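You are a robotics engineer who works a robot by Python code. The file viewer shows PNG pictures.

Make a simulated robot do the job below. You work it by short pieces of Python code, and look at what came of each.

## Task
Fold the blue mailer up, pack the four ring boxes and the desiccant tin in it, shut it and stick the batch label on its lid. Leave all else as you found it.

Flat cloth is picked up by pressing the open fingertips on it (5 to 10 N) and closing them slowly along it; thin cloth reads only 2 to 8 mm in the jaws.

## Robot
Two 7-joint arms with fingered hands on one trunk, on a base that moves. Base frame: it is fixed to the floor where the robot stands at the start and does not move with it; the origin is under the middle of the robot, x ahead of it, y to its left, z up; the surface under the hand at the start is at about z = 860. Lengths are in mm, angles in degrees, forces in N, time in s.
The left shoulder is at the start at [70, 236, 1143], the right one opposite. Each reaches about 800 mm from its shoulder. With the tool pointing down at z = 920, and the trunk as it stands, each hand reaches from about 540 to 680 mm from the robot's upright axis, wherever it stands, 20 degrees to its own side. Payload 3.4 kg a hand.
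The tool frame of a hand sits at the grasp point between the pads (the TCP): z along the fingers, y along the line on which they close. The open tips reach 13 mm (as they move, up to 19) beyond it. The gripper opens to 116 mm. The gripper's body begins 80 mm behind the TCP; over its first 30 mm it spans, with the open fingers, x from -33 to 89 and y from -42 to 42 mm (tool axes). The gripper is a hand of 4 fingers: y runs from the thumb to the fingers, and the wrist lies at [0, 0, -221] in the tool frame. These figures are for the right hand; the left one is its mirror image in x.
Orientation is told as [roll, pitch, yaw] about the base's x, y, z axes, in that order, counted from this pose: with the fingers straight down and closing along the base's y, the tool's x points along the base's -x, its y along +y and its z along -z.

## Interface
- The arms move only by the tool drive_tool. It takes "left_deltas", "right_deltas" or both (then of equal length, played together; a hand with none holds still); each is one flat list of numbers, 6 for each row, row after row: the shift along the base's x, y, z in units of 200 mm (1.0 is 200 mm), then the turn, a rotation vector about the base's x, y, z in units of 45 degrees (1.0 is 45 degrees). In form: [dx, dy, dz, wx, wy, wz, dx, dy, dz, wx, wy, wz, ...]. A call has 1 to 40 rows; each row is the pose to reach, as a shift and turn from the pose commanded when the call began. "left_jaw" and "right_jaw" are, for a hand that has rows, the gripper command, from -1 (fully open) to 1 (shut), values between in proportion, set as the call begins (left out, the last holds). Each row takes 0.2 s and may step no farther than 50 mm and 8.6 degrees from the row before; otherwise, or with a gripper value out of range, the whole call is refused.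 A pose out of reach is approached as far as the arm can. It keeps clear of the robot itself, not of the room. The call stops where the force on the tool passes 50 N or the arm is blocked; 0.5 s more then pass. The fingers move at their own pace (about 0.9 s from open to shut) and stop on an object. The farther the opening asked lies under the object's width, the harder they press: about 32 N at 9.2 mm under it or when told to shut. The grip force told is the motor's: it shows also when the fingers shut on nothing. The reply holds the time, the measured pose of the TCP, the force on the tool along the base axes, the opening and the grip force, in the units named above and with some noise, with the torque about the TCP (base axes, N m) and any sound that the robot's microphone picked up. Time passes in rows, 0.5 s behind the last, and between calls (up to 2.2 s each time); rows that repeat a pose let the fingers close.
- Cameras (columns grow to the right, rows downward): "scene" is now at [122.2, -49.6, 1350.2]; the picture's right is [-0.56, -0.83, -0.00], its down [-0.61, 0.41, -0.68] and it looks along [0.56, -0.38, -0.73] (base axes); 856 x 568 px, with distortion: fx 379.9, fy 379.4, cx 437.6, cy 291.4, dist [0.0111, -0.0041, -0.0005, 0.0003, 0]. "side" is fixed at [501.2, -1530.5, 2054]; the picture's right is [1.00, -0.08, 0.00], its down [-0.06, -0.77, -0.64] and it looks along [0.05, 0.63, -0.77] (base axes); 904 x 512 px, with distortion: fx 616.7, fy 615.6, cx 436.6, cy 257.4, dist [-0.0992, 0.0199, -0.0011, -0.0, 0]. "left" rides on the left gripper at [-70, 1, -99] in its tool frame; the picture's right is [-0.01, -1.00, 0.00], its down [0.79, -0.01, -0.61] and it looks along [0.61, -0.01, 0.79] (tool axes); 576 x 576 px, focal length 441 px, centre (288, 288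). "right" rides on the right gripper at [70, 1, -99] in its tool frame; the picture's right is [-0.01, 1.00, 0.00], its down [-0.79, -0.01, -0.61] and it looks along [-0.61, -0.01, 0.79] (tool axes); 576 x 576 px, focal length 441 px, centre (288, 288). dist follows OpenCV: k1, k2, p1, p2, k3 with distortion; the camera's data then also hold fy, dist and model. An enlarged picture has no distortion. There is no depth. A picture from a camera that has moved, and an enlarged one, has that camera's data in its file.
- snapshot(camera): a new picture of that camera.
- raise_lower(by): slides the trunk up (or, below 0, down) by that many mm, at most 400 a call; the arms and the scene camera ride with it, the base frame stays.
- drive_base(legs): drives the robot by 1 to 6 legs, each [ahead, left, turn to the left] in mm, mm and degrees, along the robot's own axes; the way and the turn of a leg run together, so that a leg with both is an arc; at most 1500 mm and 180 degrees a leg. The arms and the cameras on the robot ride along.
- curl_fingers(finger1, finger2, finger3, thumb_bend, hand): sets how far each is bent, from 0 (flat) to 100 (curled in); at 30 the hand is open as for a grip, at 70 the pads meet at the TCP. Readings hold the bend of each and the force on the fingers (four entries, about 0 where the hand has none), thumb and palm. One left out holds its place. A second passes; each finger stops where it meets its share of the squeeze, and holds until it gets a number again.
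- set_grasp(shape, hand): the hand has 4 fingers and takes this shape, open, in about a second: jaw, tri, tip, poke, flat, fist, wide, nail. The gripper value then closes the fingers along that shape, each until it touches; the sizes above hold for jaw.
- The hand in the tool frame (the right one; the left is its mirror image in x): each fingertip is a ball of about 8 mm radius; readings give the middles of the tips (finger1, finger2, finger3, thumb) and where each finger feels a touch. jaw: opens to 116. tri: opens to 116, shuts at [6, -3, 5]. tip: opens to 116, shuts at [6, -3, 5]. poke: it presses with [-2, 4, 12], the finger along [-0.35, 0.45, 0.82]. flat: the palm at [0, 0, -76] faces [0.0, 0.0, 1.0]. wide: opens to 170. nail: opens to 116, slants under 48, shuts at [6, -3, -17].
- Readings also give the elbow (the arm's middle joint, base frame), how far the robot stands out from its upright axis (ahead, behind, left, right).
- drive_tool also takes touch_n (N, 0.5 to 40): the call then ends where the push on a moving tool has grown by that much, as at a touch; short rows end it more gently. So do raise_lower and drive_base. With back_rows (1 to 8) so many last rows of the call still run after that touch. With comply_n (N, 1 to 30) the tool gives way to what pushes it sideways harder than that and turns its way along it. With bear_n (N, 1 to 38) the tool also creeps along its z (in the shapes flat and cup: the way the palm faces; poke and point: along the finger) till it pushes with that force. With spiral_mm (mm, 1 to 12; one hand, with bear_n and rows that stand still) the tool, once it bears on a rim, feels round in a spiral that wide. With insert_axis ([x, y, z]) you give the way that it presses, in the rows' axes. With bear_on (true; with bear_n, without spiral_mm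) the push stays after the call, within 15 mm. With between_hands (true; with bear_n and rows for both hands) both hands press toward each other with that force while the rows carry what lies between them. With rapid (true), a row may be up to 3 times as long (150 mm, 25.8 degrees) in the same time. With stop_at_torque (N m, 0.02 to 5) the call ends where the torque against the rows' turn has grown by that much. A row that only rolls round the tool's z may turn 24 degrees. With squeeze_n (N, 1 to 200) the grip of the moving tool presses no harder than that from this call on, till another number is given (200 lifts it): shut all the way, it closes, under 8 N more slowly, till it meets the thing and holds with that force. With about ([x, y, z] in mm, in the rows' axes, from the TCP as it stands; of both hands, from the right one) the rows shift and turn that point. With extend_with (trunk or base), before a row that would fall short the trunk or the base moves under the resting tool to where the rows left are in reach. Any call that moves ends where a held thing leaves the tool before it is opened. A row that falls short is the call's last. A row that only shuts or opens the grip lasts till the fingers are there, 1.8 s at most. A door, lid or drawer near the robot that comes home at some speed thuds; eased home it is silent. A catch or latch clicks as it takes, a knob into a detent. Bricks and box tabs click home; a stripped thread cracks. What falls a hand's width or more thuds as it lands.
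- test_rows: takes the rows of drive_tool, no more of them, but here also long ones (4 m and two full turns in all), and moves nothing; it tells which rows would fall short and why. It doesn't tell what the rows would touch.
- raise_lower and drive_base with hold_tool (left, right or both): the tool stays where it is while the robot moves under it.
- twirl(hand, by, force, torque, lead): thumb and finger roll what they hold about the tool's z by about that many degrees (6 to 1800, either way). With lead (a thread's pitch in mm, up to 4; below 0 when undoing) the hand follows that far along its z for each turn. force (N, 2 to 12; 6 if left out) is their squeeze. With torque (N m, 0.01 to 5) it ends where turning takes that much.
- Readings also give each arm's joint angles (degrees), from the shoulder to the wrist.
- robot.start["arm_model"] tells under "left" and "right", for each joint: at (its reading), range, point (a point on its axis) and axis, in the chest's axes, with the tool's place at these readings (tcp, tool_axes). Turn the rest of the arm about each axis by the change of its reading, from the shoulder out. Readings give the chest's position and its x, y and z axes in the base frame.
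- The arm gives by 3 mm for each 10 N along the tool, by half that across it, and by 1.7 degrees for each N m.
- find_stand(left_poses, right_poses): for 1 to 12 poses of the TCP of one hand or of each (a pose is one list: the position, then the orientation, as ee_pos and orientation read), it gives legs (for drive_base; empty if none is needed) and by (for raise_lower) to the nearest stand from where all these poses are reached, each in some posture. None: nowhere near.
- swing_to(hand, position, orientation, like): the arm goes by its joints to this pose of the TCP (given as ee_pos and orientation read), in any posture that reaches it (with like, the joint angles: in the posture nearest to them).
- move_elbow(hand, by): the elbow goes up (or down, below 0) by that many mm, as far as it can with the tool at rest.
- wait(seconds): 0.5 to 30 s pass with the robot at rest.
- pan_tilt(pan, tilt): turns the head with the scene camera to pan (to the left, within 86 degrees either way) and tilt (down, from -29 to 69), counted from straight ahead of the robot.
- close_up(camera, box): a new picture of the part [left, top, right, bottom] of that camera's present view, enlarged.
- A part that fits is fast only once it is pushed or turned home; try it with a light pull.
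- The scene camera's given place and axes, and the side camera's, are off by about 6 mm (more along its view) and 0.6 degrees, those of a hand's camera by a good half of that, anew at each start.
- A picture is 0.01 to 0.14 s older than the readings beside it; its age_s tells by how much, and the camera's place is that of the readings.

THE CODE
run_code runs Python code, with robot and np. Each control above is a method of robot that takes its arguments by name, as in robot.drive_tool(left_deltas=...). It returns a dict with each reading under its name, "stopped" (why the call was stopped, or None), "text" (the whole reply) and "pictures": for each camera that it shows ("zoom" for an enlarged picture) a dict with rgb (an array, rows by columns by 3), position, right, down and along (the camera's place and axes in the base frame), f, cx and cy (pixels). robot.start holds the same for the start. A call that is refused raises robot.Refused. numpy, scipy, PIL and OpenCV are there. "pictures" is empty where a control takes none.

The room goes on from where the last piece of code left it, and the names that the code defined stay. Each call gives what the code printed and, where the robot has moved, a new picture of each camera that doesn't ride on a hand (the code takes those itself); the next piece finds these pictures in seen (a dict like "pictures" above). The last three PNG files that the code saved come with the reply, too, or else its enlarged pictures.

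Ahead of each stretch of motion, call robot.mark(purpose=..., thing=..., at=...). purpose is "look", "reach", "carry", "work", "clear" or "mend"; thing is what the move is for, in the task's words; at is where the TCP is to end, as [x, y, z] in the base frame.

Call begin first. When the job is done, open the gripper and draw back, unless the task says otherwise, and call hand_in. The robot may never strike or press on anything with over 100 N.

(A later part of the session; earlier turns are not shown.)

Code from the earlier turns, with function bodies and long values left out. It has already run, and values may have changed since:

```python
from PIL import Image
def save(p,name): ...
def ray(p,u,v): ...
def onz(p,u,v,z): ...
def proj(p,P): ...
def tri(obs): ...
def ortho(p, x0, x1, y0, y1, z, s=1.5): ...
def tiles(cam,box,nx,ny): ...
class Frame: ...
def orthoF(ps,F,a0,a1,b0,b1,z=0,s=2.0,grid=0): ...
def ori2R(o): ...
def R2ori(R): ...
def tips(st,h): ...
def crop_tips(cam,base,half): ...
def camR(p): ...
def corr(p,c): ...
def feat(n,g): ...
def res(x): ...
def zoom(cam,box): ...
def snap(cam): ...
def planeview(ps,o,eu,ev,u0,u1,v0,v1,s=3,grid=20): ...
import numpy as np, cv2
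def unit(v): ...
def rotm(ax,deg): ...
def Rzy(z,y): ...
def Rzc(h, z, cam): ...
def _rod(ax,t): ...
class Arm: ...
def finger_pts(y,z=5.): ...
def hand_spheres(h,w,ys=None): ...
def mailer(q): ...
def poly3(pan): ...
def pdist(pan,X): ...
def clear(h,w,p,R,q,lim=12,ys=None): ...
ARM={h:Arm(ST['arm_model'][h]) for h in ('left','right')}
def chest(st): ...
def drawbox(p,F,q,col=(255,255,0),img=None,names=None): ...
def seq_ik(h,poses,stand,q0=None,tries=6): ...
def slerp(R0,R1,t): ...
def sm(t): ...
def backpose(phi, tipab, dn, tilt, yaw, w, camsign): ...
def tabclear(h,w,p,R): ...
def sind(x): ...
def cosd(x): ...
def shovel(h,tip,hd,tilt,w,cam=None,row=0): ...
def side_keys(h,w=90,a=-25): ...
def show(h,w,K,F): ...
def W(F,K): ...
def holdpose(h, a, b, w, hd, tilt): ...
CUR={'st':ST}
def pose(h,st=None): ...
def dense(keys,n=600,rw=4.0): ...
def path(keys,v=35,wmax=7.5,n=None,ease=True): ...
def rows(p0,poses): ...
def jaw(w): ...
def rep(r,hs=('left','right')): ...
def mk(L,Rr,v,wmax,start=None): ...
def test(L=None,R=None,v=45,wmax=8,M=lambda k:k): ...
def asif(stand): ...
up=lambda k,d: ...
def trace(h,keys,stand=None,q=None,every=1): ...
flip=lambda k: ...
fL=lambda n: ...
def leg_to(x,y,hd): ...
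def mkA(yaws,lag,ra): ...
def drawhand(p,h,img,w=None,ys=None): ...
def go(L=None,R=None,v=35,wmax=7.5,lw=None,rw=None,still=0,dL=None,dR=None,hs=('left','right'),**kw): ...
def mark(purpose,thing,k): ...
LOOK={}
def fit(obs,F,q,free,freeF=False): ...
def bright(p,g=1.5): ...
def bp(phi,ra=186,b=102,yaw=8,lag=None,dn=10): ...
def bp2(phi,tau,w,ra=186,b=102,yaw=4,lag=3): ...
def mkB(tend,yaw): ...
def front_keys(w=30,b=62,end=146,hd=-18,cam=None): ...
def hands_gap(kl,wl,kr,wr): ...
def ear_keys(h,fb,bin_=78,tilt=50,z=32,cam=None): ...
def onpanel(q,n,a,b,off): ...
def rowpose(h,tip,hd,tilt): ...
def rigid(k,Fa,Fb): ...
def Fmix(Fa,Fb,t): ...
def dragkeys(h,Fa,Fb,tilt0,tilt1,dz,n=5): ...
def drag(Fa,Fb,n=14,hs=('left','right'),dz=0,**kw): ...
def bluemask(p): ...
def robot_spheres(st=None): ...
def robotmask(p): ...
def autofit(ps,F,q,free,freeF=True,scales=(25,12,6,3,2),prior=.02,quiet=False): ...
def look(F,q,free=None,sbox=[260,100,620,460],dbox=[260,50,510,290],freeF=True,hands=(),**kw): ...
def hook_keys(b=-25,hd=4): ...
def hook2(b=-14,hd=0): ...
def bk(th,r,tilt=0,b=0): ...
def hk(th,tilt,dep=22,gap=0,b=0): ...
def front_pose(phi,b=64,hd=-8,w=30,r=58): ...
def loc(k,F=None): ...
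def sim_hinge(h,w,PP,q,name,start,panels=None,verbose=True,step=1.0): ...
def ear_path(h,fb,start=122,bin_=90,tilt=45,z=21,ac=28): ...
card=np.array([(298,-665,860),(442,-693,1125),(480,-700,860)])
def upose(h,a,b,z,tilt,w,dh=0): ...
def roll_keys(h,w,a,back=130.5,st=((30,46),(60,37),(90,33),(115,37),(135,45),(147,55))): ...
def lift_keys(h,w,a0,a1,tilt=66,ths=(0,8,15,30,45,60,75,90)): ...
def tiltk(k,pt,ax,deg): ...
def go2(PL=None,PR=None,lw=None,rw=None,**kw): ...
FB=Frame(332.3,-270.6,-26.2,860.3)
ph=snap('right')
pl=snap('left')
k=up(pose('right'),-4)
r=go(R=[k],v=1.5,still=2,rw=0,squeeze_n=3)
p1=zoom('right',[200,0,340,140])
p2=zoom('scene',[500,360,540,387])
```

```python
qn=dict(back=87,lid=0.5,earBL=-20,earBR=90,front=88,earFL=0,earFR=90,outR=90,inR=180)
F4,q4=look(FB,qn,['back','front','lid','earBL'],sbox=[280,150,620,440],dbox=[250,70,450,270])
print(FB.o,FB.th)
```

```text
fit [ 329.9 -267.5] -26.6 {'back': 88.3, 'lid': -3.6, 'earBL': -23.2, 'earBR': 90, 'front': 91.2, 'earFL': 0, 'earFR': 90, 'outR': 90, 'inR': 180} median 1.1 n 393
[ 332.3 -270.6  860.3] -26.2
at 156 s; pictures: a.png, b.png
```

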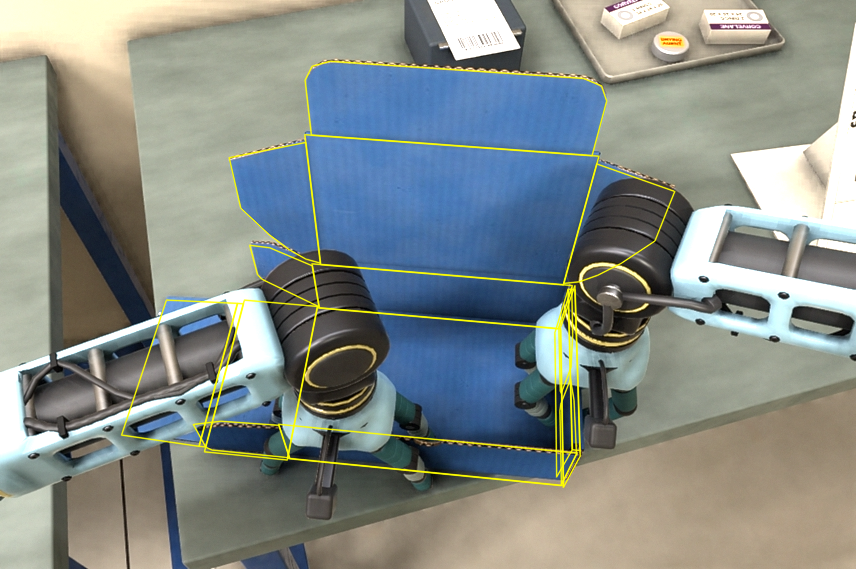

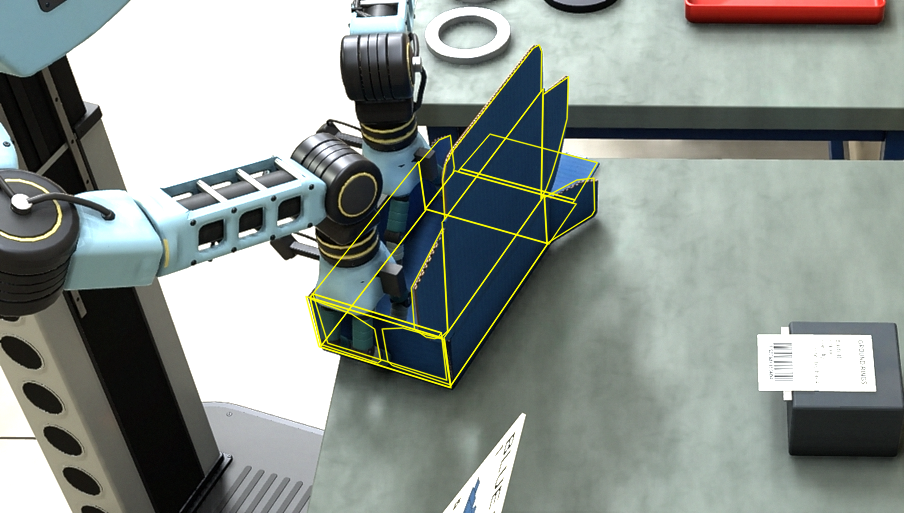

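```python
FB=Frame(332.0,-270.0,-26.2,860.3); qn.update(back=86.5,front=88,earBL=-22)
k0=loc(pose('left')); print(k0[0])
EFL=ear_path('left','F',start=118,ac=29,bin_=96); EBL=ear_path('left','B',start=142,ac=29,bin_=96); Ls=EFL[0][1]; Lv=k0[1]
A1=[(np.array([-73,85,55.]),Lv),(np.array([-78,135,98.]),slerp(Lv,Ls,.25))]
A2=[(np.array([-104,178,96.]),slerp(Lv,Ls,.65)),(np.array([-118,192,55.]),Ls),EFL[0]]
for w_,K,s in ((116,A1,k0),(0,A2,A1[-1]),(60,A2[:1],A1[-1])):
    for p,R in path([s]+K,20): print(w_,np.round(p),clear('left',w_,p,R,qn,12),tabclear('left',w_,*W(FB,[(p,R)])[0]))
B2=[(np.array([-20,150,32.]),Ls),(np.array([10,200,33.]),Ls),(np.array([70,226,33.]),Ls),(np.array([130,220,32.]),Ls),(np.array([144,200,31.]),Ls),EBL[0]]
q5=dict(qn,earFL=74)
for p,R in path([EFL[-1]]+B2,20): print(np.round(p),clear('left',0,p,R,q5,12),tabclear('left',0,*W(FB,[(p,R)])[0]))
trace('left',W(FB,A1+A2+EFL[1:]+B2+EBL[1:]),every=2); print(ARM['left'].rng)
_=test(L=W(FB,A1+A2+EFL[1:]+B2+EBL[1:]))
```

```text
[-71.   67.3  13.4]
116 [-71.  69.  20.] {'base': (4.1, 'f2 tip'), 'front': (-1.6, 'f4 prox'), 'earFL': (-1.5, 'f4 prox'), 'outL': (3.6, 'f3 tip')} {'table': (6.3, 'f4 tip')}
116 [-72.  74.  35.] {'front': (-0.5, 'f1 prox'), 'earFL': (-0.9, 'f4 prox')} {}
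116 [-73.  82.  50.] {'front': (1.7, 'f1 dist'), 'earFL': (1.0, 'f4 dist')} {}
116 [-74.  91.  64.] {'front': (3.0, 'f1 dist'), 'earFL': (2.2, 'f4 dist')} {}
116 [-75. 103.  76.] {'front': (4.3, 'f1 tip'), 'earFL': (3.6, 'f4 tip')} {}
116 [-76. 116.  87.] {'front': (11.7, 'f1 tip'), 'earFL': (9.2, 'f4 tip')} {}
116 [-77. 129.  95.] {} {}
116 [-78. 135.  98.] {} {}
0 [-81. 141.  98.] {} {}
0 [-89. 155.  98.] {} {}
0 [-98. 169.  97.] {} {}
0 [-105.  180.   95.] {} {}
0 [-111.  186.   86.] {'earFL': (11.7, 'f3 tip')} {}
0 [-116.  190.   70.] {'earFL': (8.3, 'f3 tip')} {}
0 [-118.  192.   53.] {'earFL': (9.3, 'f2 tip')} {}
0 [-118.  189.   37.] {'earFL': (9.0, 'f2 dist')} {'table': (20.0, 'f3 tip')}
0 [-118.  188.   31.] {'earFL': (8.8, 'f2 dist')} {'table': (13.7, 'f3 tip')}
60 [-87. 149.  97.] {} {}
60 [-95. 164.  97.] {'earFL': (11.7, 'f3 tip')} {}
60 [-104.  178.   96.] {} {}
[-28. 113.  31.] {'base': (10.9, 'f3 tip'), 'earFL': (-9.7, 'f3 dist'), 'outL': (11.5, 'f3 tip')} {'table': (13.9, 'f3 tip')}
[-25. 131.  32.] {'earFL': (-8.2, 'f1 dist'), 'outL': (11.4, 'f3 tip')} {'table': (14.4, 'f3 tip')}
[-20. 150.  32.] {'earFL': (-1.4, 'f2 tip'), 'outL': (11.8, 'f3 tip')} {'table': (14.8, 'f3 tip')}
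[-13. 169.  32.] {} {'table': (15.2, 'f3 tip')}
[ -3. 186.  33.] {} {'table': (15.6, 'f3 tip')}
[ 11. 200.  33.] {} {'table': (15.8, 'f3 tip')}
[ 27. 212.  33.] {} {'table': (15.8, 'f3 tip')}
[ 44. 220.  33.] {} {'table': (15.8, 'f3 tip')}
[ 63. 226.  33.] {} {'table': (15.8, 'f3 tip')}
[ 83. 226.  33.] {} {'table': (15.7, 'f3 tip')}
[103. 224.  33.] {} {'table': (15.5, 'f3 tip')}
[122. 222.  32.] {} {'table': (15.0, 'f3 tip')}
[139. 212.  31.] {'earBL': (11.5, 'f1 tip')} {'table': (14.3, 'f3 tip')}
[144. 195.  31.] {'earBL': (6.1, 'f1 dist')} {'table': (13.7, 'f3 tip')}
[142. 188.  31.] {'earBL': (5.0, 'f1 dist')} {'table': (13.7, 'f3 tip')}
0 [ 61  34 -90 111  61 -83 -14] err 0 marg 23 elbow [ 344.2  138.3 1184.3]
2 [ 48  75 -76 125  88 -53 -49] err 0 marg 18 elbow [ 274.5  309.3 1241.8]
4 [ 16  71 -55 110 109 -44 -85] err 0 marg 31 elbow [ 243.6  317.5 1201.1]
6 [  9  60 -40 104 100 -56 -81] err 0 marg 37 elbow [ 234.5  295.6 1155.7]
8 [ 15  49 -38  95  93 -64 -78] err 0 marg 46 elbow [ 244.2  253.  1120.8]
10 [ 19  43 -42  95  87 -63 -72] err 0 marg 49 elbow [ 250.   228.5 1108.1]
12 [ 19  46 -40  92  92 -65 -77] err 0 marg 49 elbow [ 253.5  237.4 1116.8]
14 [ 37  37 -40  57  96 -78 -95] err 0 marg 37 elbow [ 302.4  176.3 1132.1]
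16 [  62   12  -35    4   84  -79 -115] err 12 marg 2 elbow [ 341.8   38.4 1196.1]
18 [  50   18  -35   30   85  -80 -102] err 6 marg 11 elbow [ 326.1   79.1 1151.9]
20 [ 33  36 -41  67  93 -73 -87] err 0 marg 39 elbow [ 290.3  177.6 1119.1]
22 [ 29  38 -43  79  91 -68 -80] err 0 marg 45 elbow [ 277.6  191.1 1112. ]
24 [ 30  35 -45  80  89 -66 -76] err 0 marg 49 elbow [ 278.1  178.5 1107.4]
[[ -66.  170.]
 [ -23.  147.]
 [-147.  147.]
 [   2.  144.]
 [-164.  164.]
 [-115.  115.]
 [-172.  172.]]
left hand would fall short: row 16, 17, 18 (row 16: the arm is stretched; short by 7.0 mm and 0.0 degrees; another posture of the arm reaches the last pose; with extend_with the robot looks for a place from which the rows are in reach)
left fingertips at the last pose, as now bent (base frame): [[364.0, -222.0, 930.0], [398.0, -240.0, 930.0], [439.0, -156.0, 836.0], [406.0, -139.0, 837.0]]
at 156 s; pictures: scene, side
```

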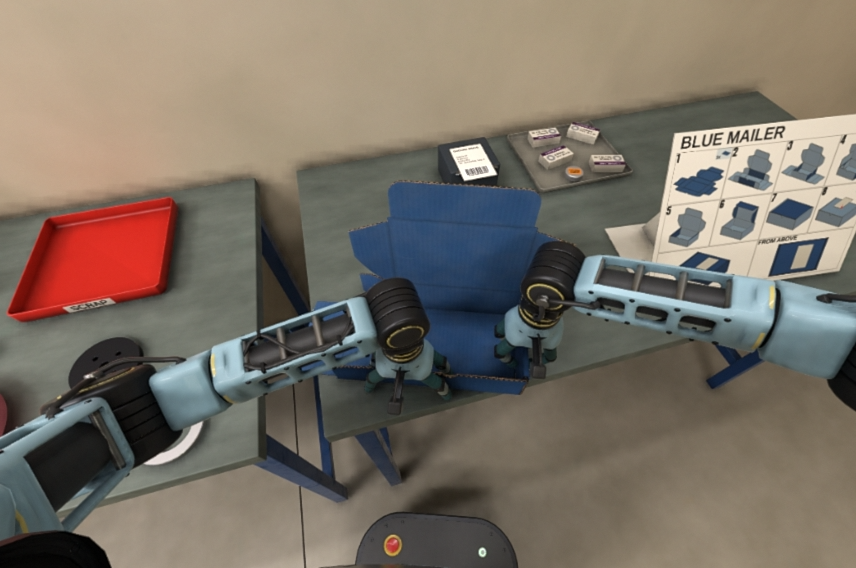

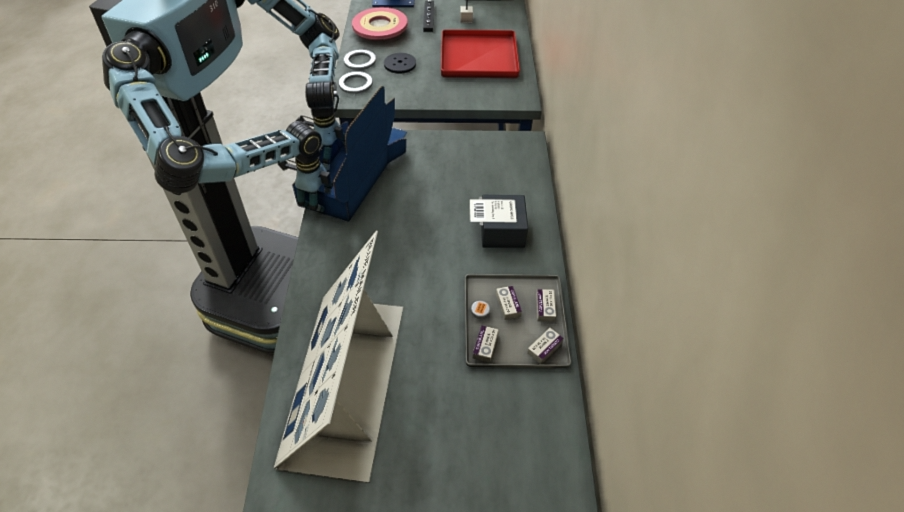

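```python
EFL=ear_path('left','F',start=118,ac=29,bin_=99)
mark('reach','front left ear of the blue mailer',W(FB,[EFL[0]])[0])
r=go(L=W(FB,A1),v=32,dR=[0,0,-1.0],rw=0,squeeze_n=14)
mark('work','front left ear of the blue mailer',W(FB,[EFL[-1]])[0])
r=go(L=W(FB,A2+EFL[1:]),v=[32]*4+[20]*6+[14],lw=0)
qq=dict(qn,earFL=135)
F4,q4=look(FB,qq,['back','front','lid','earBL'],sbox=[300,200,560,440],dbox=[270,70,450,230],hands=('left',))
pl=snap('left'); Image.fromarray(drawbox(pl,FB,qq,img=np.ascontiguousarray(bright(pl,1.7)))).save('c.png')
```

```text
rows 6
t 158.4 stopped: None
  left [322.6, -110.8, 955.2] [11.4, -0.5, 153.3] F [0.4, 0.2, 0.1] T [-0.02, 0.0, 0.0] w 116.0 g 0.1 ff [0.1, 0.1, 0.0, 0.1, 0.1, 0.0] q [30, 47, -50, 123, 60, -91, -33]
  right [269.8, -370.6, 889.1] [-0.1, 0.0, -26.0] F [1.3, -0.3, 2.8] T [-0.01, -0.04, -0.04] w 11.9 g 14.1 ff [10.6, 11.0, 11.4, 0.1, 10.2, 0.0] q [66, 38, -95, 100, -113, 74, 158]
  > right_touch: [[19.2, 6.4, 3.3], [-18.3, 6.2, 3.0], [-18.9, -3.1, 2.7], [18.6, -2.6, 2.4]]
  > left joints allow a turn about the tool's z of: [140.0, -230.0]
  > right joints allow a turn about the tool's z of: [20.0, -330.0]
rows 14
t 161.5 stopped: stopped in row 14 (left hand): the force on the tool passed its limit at 53 N (the readings are from after the stop); the commanded pose is now the measured one
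  left [364.4, -104.5, 885.2] [39.0, -4.0, 156.0] F [-6.0, 23.3, 0.8] T [0.93, 0.1, 0.45] w 74.7 g 0.2 ff [0.0, 1.2, 0.0, 0.0, 22.8, 0.1] q [18, 51, -42, 98, 88, -65, -68]
  right [270.3, -371.1, 890.5] [-0.3, -0.8, -28.2] F [1.4, 0.8, 3.6] T [-0.09, -0.07, -0.36] w 11.7 g 13.6 ff [14.1, 7.2, 14.1, 0.1, 5.8, 0.1] q [66, 38, -95, 100, -114, 74, 160]
  > left_touch: [-, [26.9, 42.2, -19.6], -, [-18.5, -70.3, -21.5]]
  > right_touch: [[20.0, 7.8, 3.4], [-16.2, 1.4, 0.5], [-20.5, -8.9, 4.2], [18.8, -1.8, 2.0]]
  > left joints allow a turn about the tool's z of: [100.0, -240.0]
  > stops so far: 1, the hardest at 53 N
  > stopped in row 14 (left hand): the force on the tool passed its limit at 53 N (the readings are from after the stop); the commanded pose is now the measured one
fit [ 355.8 -289.7] -39.3 {'back': 90.1, 'lid': -5.0, 'earBL': 18.0, 'earBR': 90, 'front': 89.4, 'earFL': 135, 'earFR': 90, 'outR': 90, 'inR': 180} median 1.26 n 418
at 163 s; hardest force stop 53 N; pictures: scene, side, a.png, b.png, c.png
```

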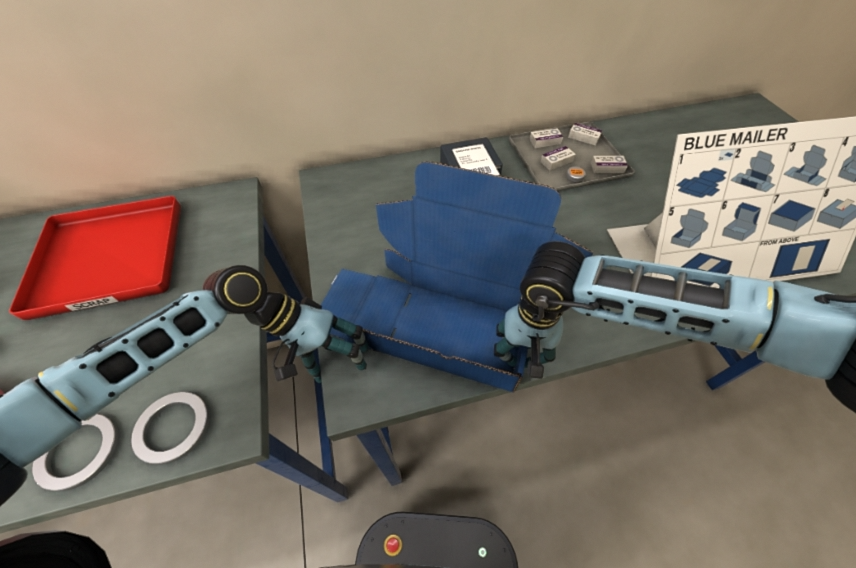

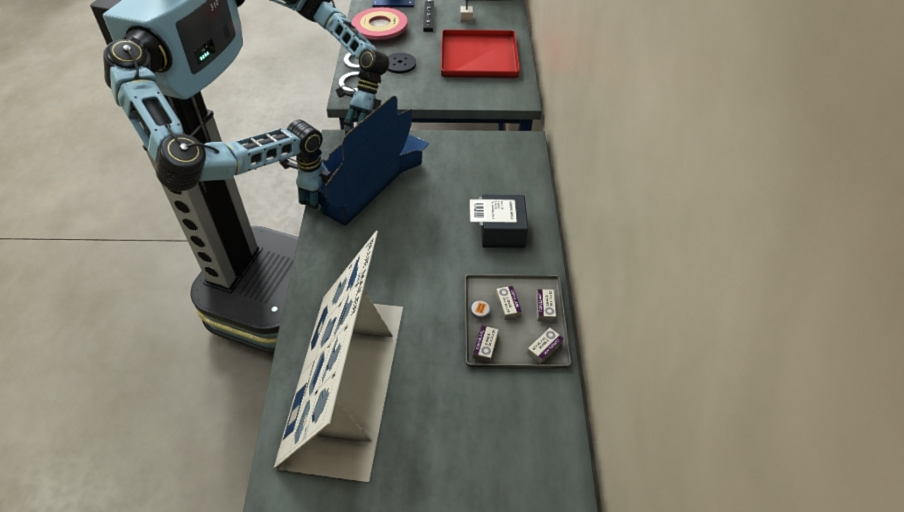

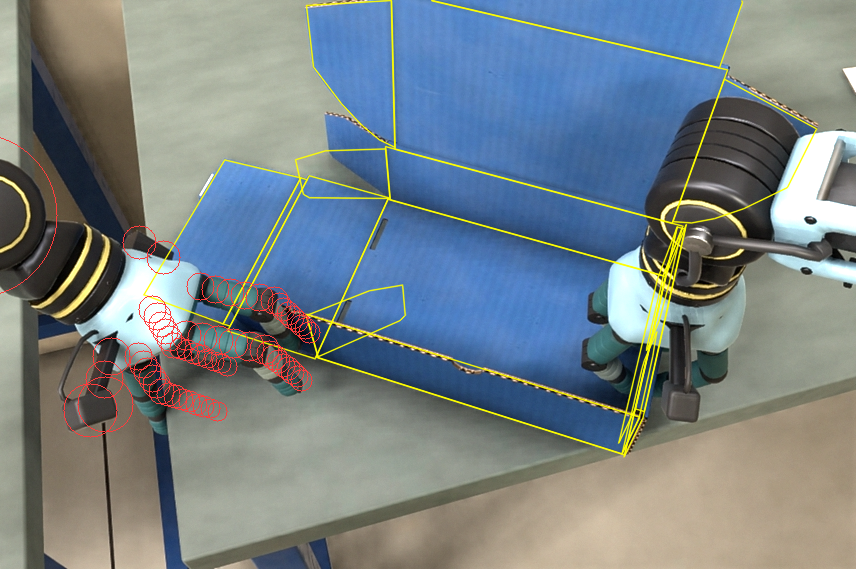

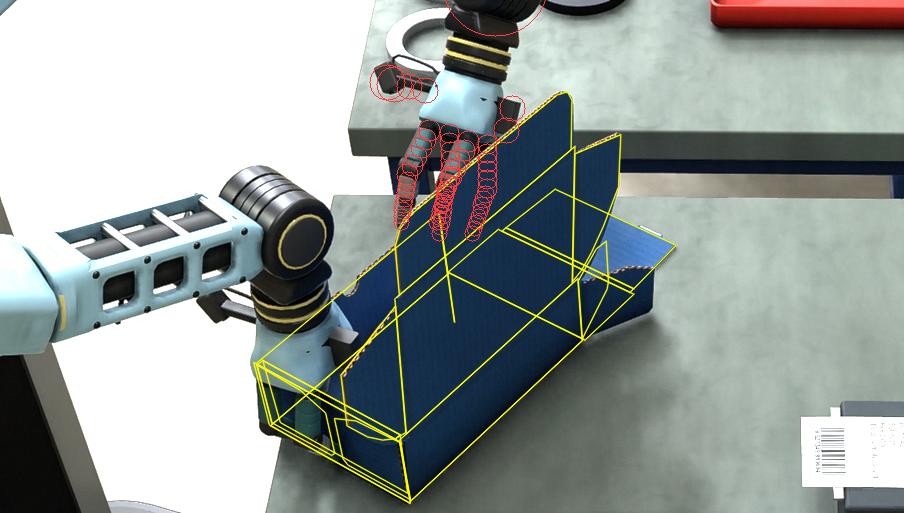

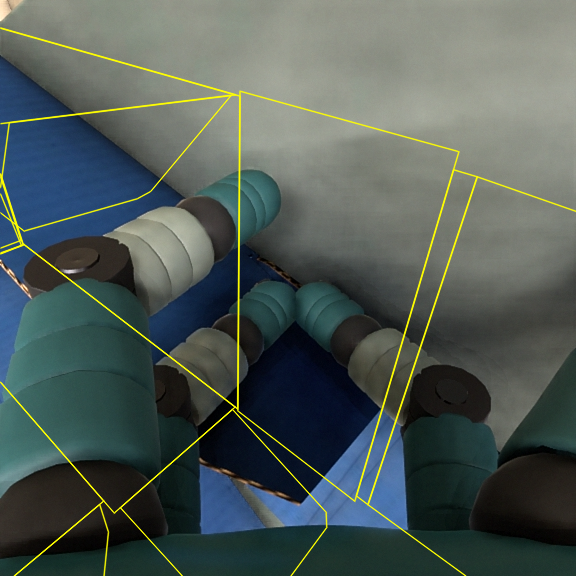

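```python
st=CUR['st']; print(r['text'])
TF=Frame(260,-24,-5.1,860.3)
print('tips TF',TF.l(tips(st,'left'))); P,R=pose('left'); print('touch TF',TF.l(P+R@np.array([-18.5,-70.3,-21.5])),'TCP',TF.l(P))
F5,q5=look(F4,dict(qn,earFL=10),['back','front','lid'],sbox=[280,140,620,420],dbox=[270,70,450,240])
p=zoom('scene',[260,290,400,410]); Image.fromarray(bright(p,1.9)).save('c.png')
```

```text
clock: 161.5
left_ee_pos: [364.4, -104.5, 885.2]
left_orientation: [39.0, -4.0, 156.0]
left_contact_force: [-6.0, 23.3, 0.8]
left_torque: [0.93, 0.1, 0.45]
left_width: 74.7
left_grasp_force: 0.2
left_shape: jaw
left_bend: [51.0, 57.0, 66.0, 10.0]
left_finger forces: [0.0, 1.2, 0.0, 0.0, 22.8, 0.1]
left_fingertips: [[-18.9, 35.3, 5.6], [19.0, 27.5, 4.6], [18.4, -13.4, 5.3], [-22.8, -87.7, -8.1]]
left_touch: [-, [26.9, 42.2, -19.6], -, [-18.5, -70.3, -21.5]]
left_joint angles: [18.2, 50.6, -42.1, 97.9, 88.1, -64.6, -67.9]
left_elbow: [252.1, 251.2, 1130.2]
right_ee_pos: [270.3, -371.1, 890.5]
right_orientation: [-0.3, -0.8, -28.2]
right_contact_force: [1.4, 0.8, 3.6]
right_torque: [-0.09, -0.07, -0.36]
right_width: 11.7
right_grasp_force: 13.6
right_shape: jaw
right_bend: [67.0, 72.0, 66.0, 68.0]
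right_finger forces: [14.1, 7.2, 14.1, 0.1, 5.8, 0.1]
right_fingertips: [[18.8, 13.5, 2.8], [-18.9, 7.3, 0.8], [-18.7, -14.0, 4.2], [19.1, -7.1, 2.4]]
right_touch: [[20.0, 7.8, 3.4], [-16.2, 1.4, 0.5], [-20.5, -8.9, 4.2], [18.8, -1.8, 2.0]]
right_joint angles: [65.9, 37.9, -95.1, 100.0, -113.7, 74.3, 160.0]
right_elbow: [32.0, -546.0, 1205.0]
left joints allow a turn about the tool's z of: [100.0, -240.0]
trunk travel left (down, up): [-809.0, 131.0]
robot x, y, heading: [-66.3, -80.7, -24.4]
stands out: [471.0, 263.0, 514.0, 444.0]
chest position: [-63.1, -79.6, 1301.6]
chest axes: [[0.9095, -0.4156, -0.0003], [0.4156, 0.9095, -0.002], [0.0011, 0.0017, 1.0]]
head pan, tilt: [3.0, 56.0]
stops so far: 1, the hardest at 53 N
stopped in row 14 (left hand): the force on the tool passed its limit at 53 N (the readings are from after the stop); the commanded pose is now the measured one
tips TF [[  84.5  -94.5   44. ]
 [ 122.1 -100.3   37.3]
 [ 130.   -69.9   11.1]
 [ 110.1    6.9  -22.3]]
touch TF [113.9   0.2  -1.3] TCP [111.1 -70.9  24.9]
fit [ 354.9 -283.9] -38.2 {'back': 89.6, 'lid': -4.3, 'earBL': -22, 'earBR': 90, 'front': 89.6, 'earFL': 10, 'earFR': 90, 'outR': 90, 'inR': 180} median 1.11 n 480
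at 167 s; pictures: a.png, b.png, c.png
```

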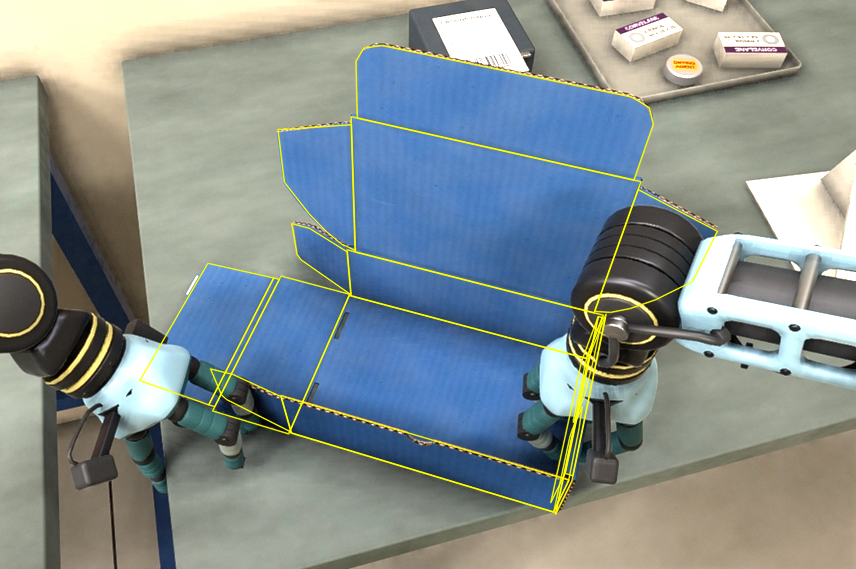

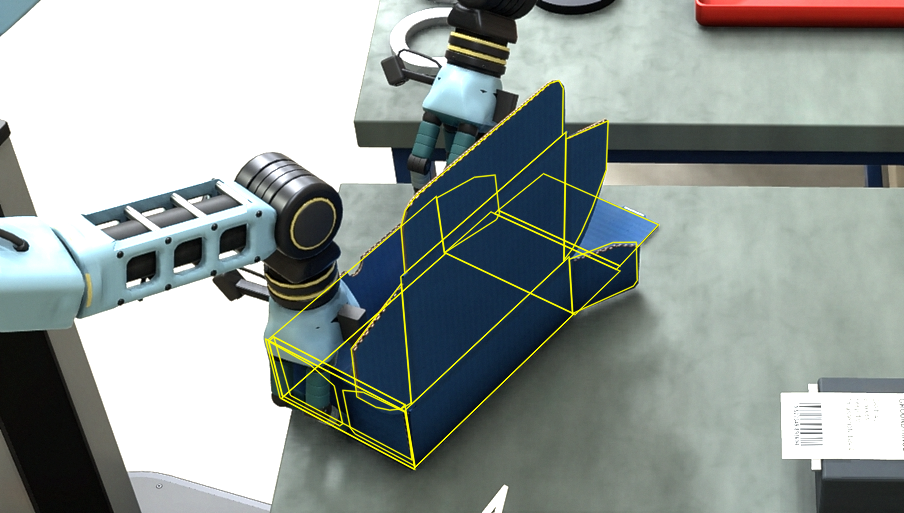

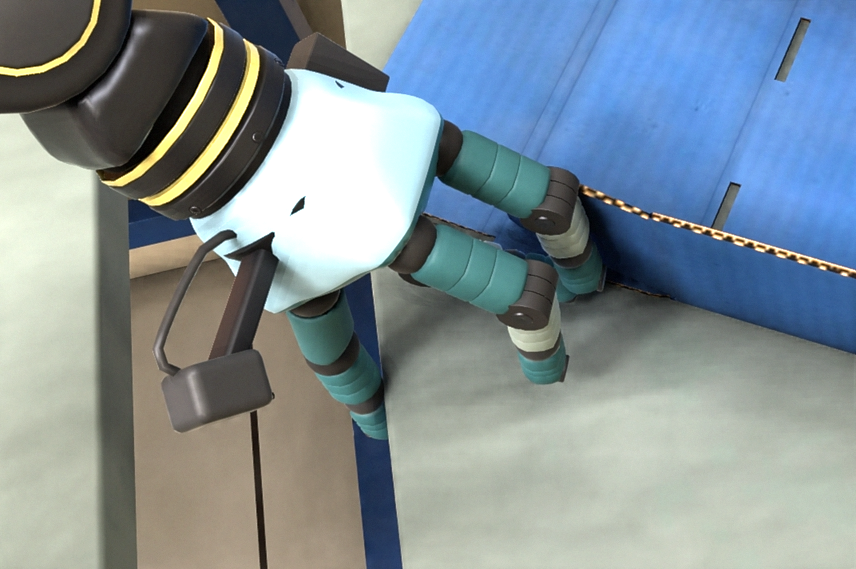

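```python
P,R=pose('left')
K=[(P+TF.R@np.array([-3,18,10.]),R),(P+TF.R@np.array([-12,36,45.]),slerp(R,FB.R@Ls,.5)),W(FB,[(np.array([-122,192,100.]),Ls)])[0]]
print(TF.l(np.array([k[0] for k in K])))
mark('mend','left thumb, caught on the table edge',K[-1])
r=go(L=K,v=[10,14,25,30],lw=0,squeeze_n=200)
print(r['left_fingertips'],r['left_bend'])
F5,q5=look(FB,dict(qn,earFL=3),['back','front','lid'],sbox=[280,140,620,420],dbox=[270,70,450,240])
```

```text
[[108.1 -52.9  34.9]
 [ 99.1 -34.9  69.9]
 [ 48.9 -15.6 100. ]]
rows 8
t 169.3 stopped: None
  left [309.8, -49.1, 963.5] [47.0, 1.4, 153.1] F [-1.0, -0.3, -0.7] T [0.02, 0.02, -0.05] w 41.9 g 0.1 ff [0.0, 0.1, 0.0, 0.0, 0.0, 0.1] q [-5, 77, -26, 120, 110, -51, -80]
  right [271.3, -370.8, 889.5] [-0.2, -0.5, -27.4] F [0.7, -0.1, 1.9] T [0.01, 0.01, -0.09] w 10.9 g 14.2 ff [12.5, 8.3, 12.0, 0.0, 8.5, 0.1] q [66, 37, -95, 100, -114, 74, 160]
  > right_touch: [[18.7, 6.8, 1.5], [-17.7, 4.5, 2.6], [-19.0, -3.4, 2.9], [17.3, -3.7, 3.1]]
  > left joints allow a turn about the tool's z of: [90.0, -250.0]
  > stops so far: 1, the hardest at 53 N
[[-19.1, 4.3, 3.5], [19.0, 7.2, 6.0], [19.3, -7.1, 5.0], [-19.1, -53.0, 4.6]] [72.0, 70.0, 70.0, 39.0]
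fit [ 341. -272.] -29.0 {'back': 90.1, 'lid': -5.6, 'earBL': -22, 'earBR': 90, 'front': 88.9, 'earFL': 3, 'earFR': 90, 'outR': 90, 'inR': 180} median 1.14 n 524
at 169 s; pictures: scene, side, a.png, b.png
```

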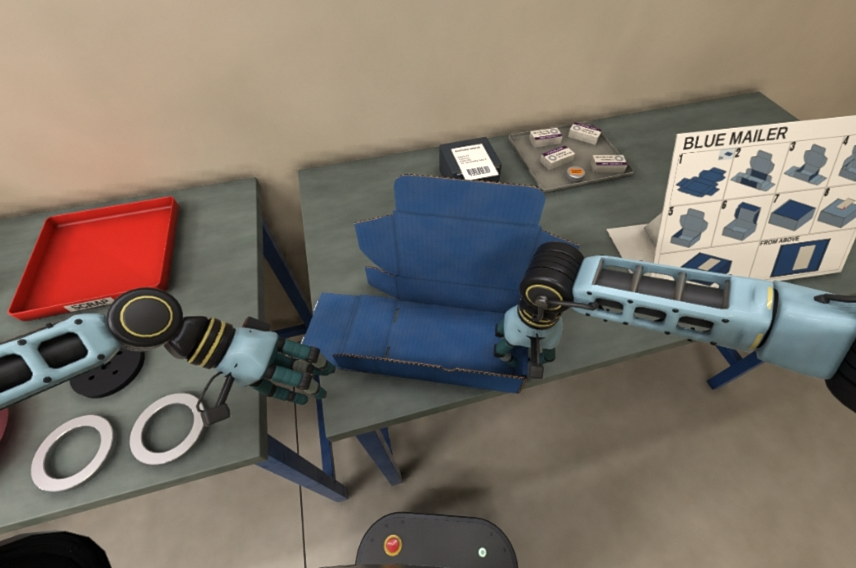

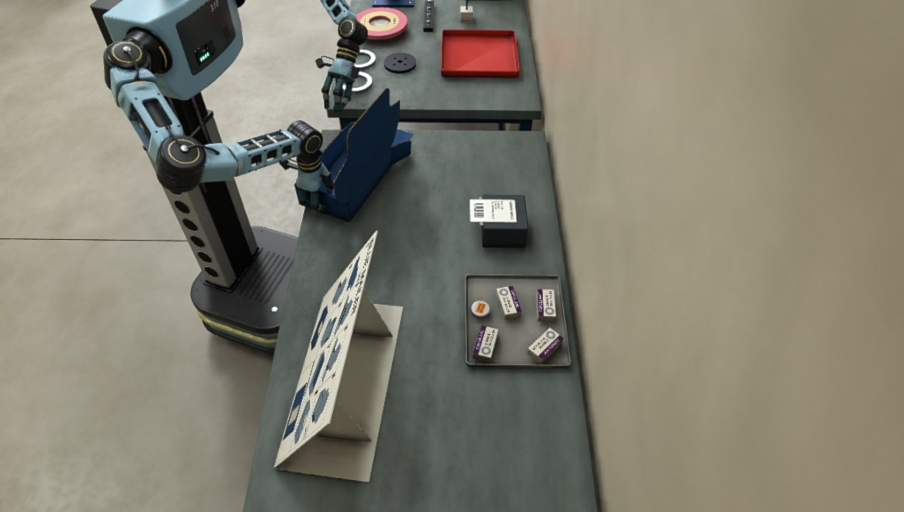

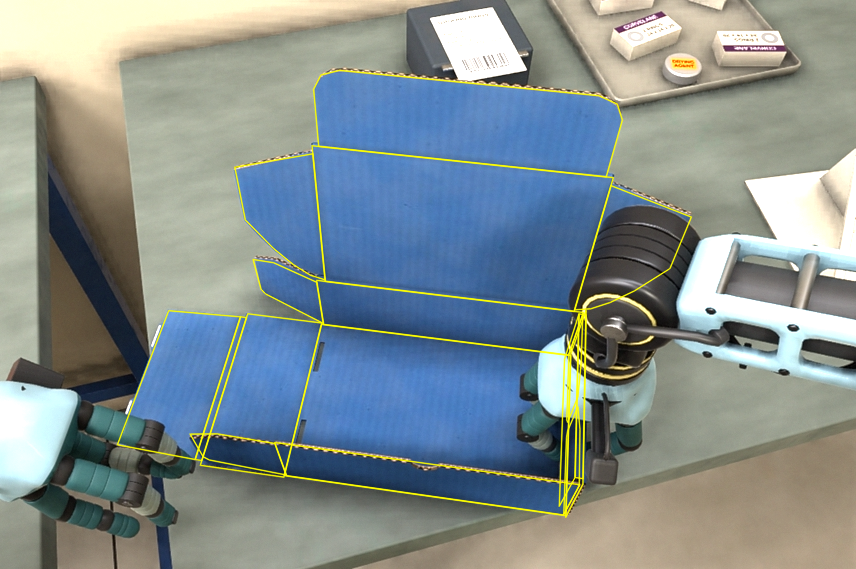

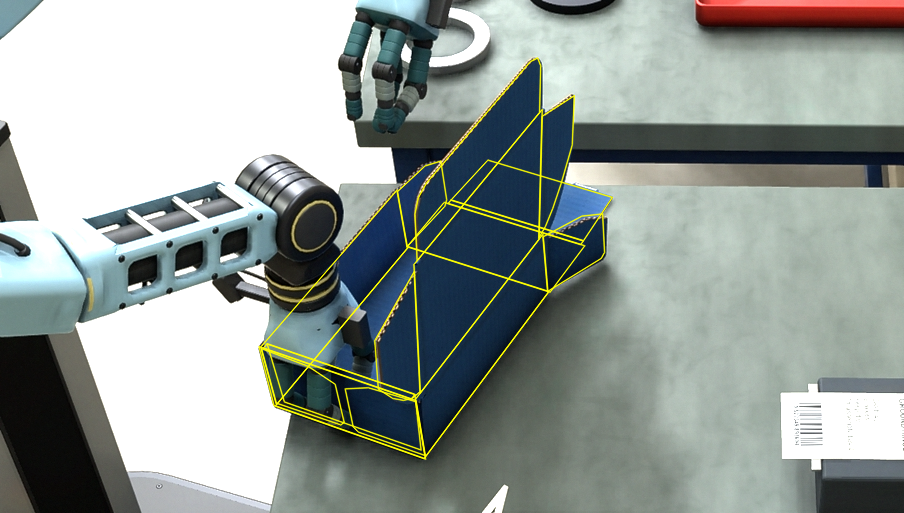

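```python
Fnow=Frame(342.5,-272.3,-29.0,860.3)
o=TF.w(np.array([92,-290,0.])); Fgoal=Frame(o[0],o[1],-5.1+21.8+1.0,860.3)
x0,y0,h0=CUR['st']['robot x, y, heading']; pr=Fgoal.w(Fnow.l(np.array([x0,y0,860.3]))); hd=h0+Fgoal.th-Fnow.th
print(pr,hd,TF.l(pr)); leg=leg_to(pr[0],pr[1],hd); print(leg)
# sweep of the box and the right elbow along the arc
for t in np.linspace(0,1,6):
    th=np.radians(leg[2]*t); s,c=(np.sin(th)/th,(1-np.cos(th))/th) if t else (1,0)
    d=rotm((0,0,1),h0)[:2,:2]@(np.array([[s,-c],[c,s]])@np.array(leg[:2])*t); Q=rotm((0,0,1),leg[2]*t)
    M=lambda X:(np.array(X)-[x0,y0,0])@Q.T+[x0+d[0],y0+d[1],0]
    print(round(t,1),'robot',np.round(TF.l(M([x0,y0,860]))[:2]),'box',np.round(TF.l(M(Fnow.o))[:2]),'elbowR',np.round(TF.l(M(CUR['st']['right_elbow']))),'lid wing R',np.round(TF.l(M(Fnow.w(np.array([100,-173,200.]))))))
print(TF.l(card))
```

```text
[ -94.5 -486.8  860.3] 22.400000000000002 [-311.9 -492.5    0. ]
[-21.90707985572672, -418.60276199909146, 46.7]
0.0 robot [-320.  -85.] box [ 104. -240.] elbowR [-177. -533.  342.] lid wing R [ 126. -439.  200.]
0.2 robot [-345. -165.] box [  99. -249.] elbowR [-132. -584.  342.] lid wing R [ 152. -441.  200.]
0.4 robot [-357. -248.] box [  94. -259.] elbowR [ -78. -626.  342.] lid wing R [ 178. -440.  200.]
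0.6 robot [-356. -331.] box [  92. -269.] elbowR [ -19. -660.  342.] lid wing R [ 204. -434.  200.]
0.8 robot [-340. -414.] box [  91. -279.] elbowR [  45. -683.  342.] lid wing R [ 229. -424.  200.]
1.0 robot [-312. -492.] box [  92. -290.] elbowR [ 112. -696.  342.] lid wing R [ 251. -411.  200.]
[[  94.8 -635.1   -0.3]
 [ 240.7 -650.2  264.7]
 [ 279.2 -653.8   -0.3]]
at 169 s; pictures: none, as the robot has not moved
```

```python
kR=rigid(pose('right'),Fnow,Fgoal)
mark('carry','blue mailer',kR)
r=rep(robot.drive_base(legs=[leg])); print(r['robot x, y, heading'],r['left_bend'])
F5,q5=look(Fgoal,dict(qn,earFL=3,back=89,lid=-4),['back','front','lid'],sbox=[280,140,620,420],dbox=[250,110,450,290])
print(TF.l(F5.o),F5.th+5.1)
```

```text
t 172.9 stopped: None
  left [138.8, -188.2, 962.7] [47.0, 1.5, -160.2] F [-0.4, -0.4, 0.1] T [0.02, 0.01, 0.0] w 0.0 g 32.1 ff [0.0, 0.0, 0.0, 0.0, 0.0, 0.0] q [-5, 77, -26, 121, 110, -51, -80]
  right [347.8, -436.0, 889.1] [-0.4, -0.4, 19.5] F [0.9, 1.2, 0.7] T [-0.06, 0.03, -0.02] w 11.0 g 13.9 ff [10.7, 9.7, 11.2, 0.0, 9.0, 0.0] q [66, 37, -95, 100, -114, 74, 160]
  > right_touch: [[17.4, 4.9, 2.1], [-18.8, 5.7, 2.0], [-18.5, -3.5, 3.1], [17.6, -4.4, 4.4]]
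  > stops so far: 1, the hardest at 53 N
[-94.4, -483.8, 22.1] [72.0, 71.0, 72.0, 72.0]
fit [ 318.3 -318.5] 21.9 {'back': 88.1, 'lid': -2.1, 'earBL': -22, 'earBR': 90, 'front': 128.0, 'earFL': 3, 'earFR': 90, 'outR': 90, 'inR': 180} median 0.81 n 420
[  84.2 -288.2    0. ] 27.026097383110027
at 173 s; pictures: scene, side, a.png, b.png
```

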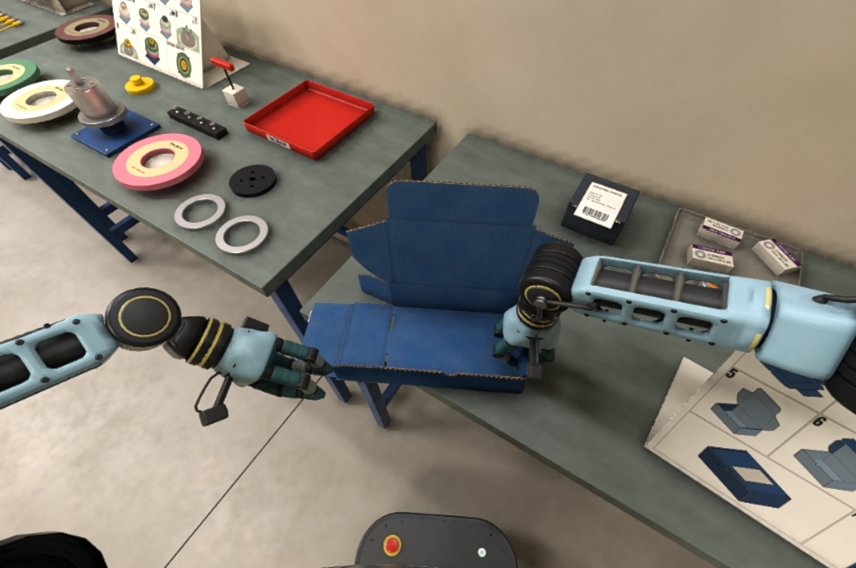

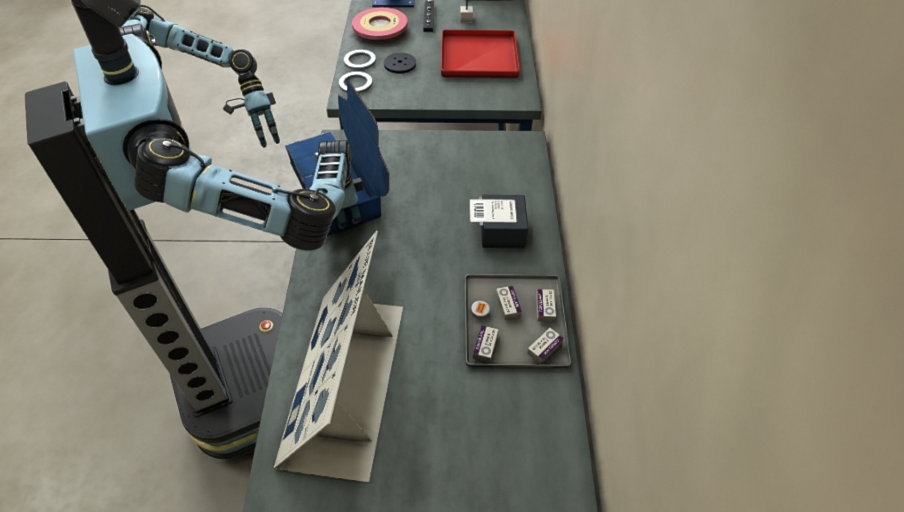

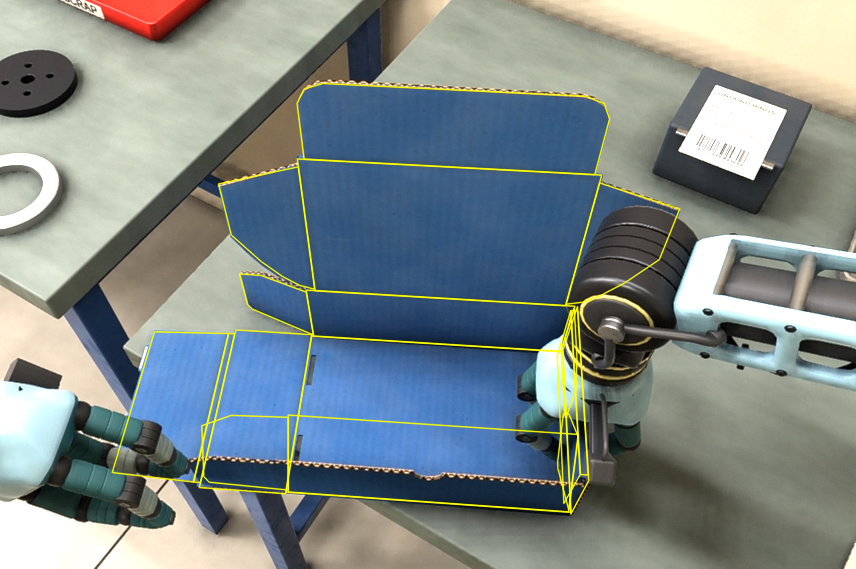

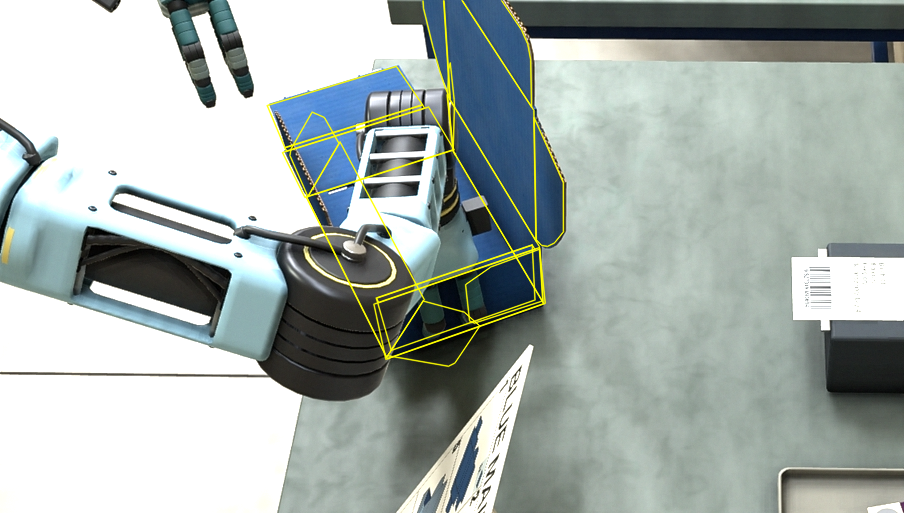

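```python
qn.update(earFL=3,front=88,back=88,lid=-2)
FB,qn=autofit([LOOK['scene'],LOOK['side']],F5,qn,['back','lid'],True)
print(loc(pose('right'))[0],loc(pose('left'))[0])
Rv=Rzc('right',(0,0,-1),(-1,0,0)); k0=loc(pose('right'))
KR=[(k0[0]+[0,4,35],k0[1]),(np.array([-8,-103,98.]),Rv),(np.array([2,-58,100.]),Rv),(np.array([6,-40,70.]),Rv),(np.array([6,-39,22.]),Rv)]
for p,R in path([k0]+KR,15): print(np.round(p),clear('right',96,p,R,qn,9))
EFL=ear_path('left','F',start=118,ac=29,bin_=99)
KL=[(np.array([-120,192,60.]),Ls),EFL[0]]
for p,R in path([loc(pose('left'))]+KL,15): print(np.round(p),clear('left',0,p,R,qn,9),tabclear('left',0,*W(FB,[(p,R)])[0]))
_=test(L=W(FB,KL),R=W(FB,KR))
```

```text
fit [ 318.5 -318.3] 21.9 {'back': 88.3, 'lid': -2.3, 'earBL': -22, 'earBR': 90, 'front': 88, 'earFL': 3, 'earFR': 90, 'outR': 90, 'inR': 180} median 0.81 n 425
[ -16.7 -120.1   28.8] [-118.3  187.8  102.4]
[ -17. -120.   34.] {}
[ -17. -119.   47.] {}
[ -17. -117.   61.] {}
[ -16. -114.   75.] {}
[ -13. -110.   88.] {}
[  -8. -103.   98.] {}
[ -4. -89.  99.] {}
[ -1. -75. 100.] {}
[  1. -62. 100.] {}
[  4. -50.  94.] {'spR': (6.6, 'f3 tip'), 'inR': (6.6, 'f3 tip')}
[  5. -43.  82.] {'spR': (5.6, 'f3 tip'), 'inR': (5.6, 'f3 tip')}
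[  6. -40.  69.] {'spR': (8.1, 'f3 dist'), 'inR': (8.1, 'f3 dist')}
[  6. -39.  55.] {'spR': (8.1, 'f3 dist'), 'inR': (8.1, 'f3 dist')}
[  6. -39.  41.] {'spR': (7.2, 'f3 prox'), 'inR': (7.2, 'f3 prox')}
[  6. -39.  27.] {'spR': (8.4, 'f3 prox'), 'inR': (6.7, 'f3 prox')}
[  6. -39.  22.] {'base': (6.0, 'f1 tip'), 'inR': (6.7, 'f3 prox')}
[-119.  189.   98.] {} {}
[-120.  191.   86.] {} {}
[-120.  192.   73.] {} {}
[-120.  192.   60.] {} {}
[-120.  191.   47.] {} {}
[-119.  189.   36.] {} {}
[-118.  188.   31.] {} {}
every row is in reach
left fingertips at the last pose, as now bent (base frame): [[124.0, -201.0, 892.0], [160.0, -188.0, 892.0], [158.0, -182.0, 886.0], [122.0, -194.0, 887.0]]
right fingertips at the last pose, as now bent (base frame): [[317.0, -352.0, 880.0], [352.0, -337.0, 880.0], [360.0, -356.0, 880.0], [326.0, -370.0, 878.0]]
at 173 s; pictures: scene, side
```

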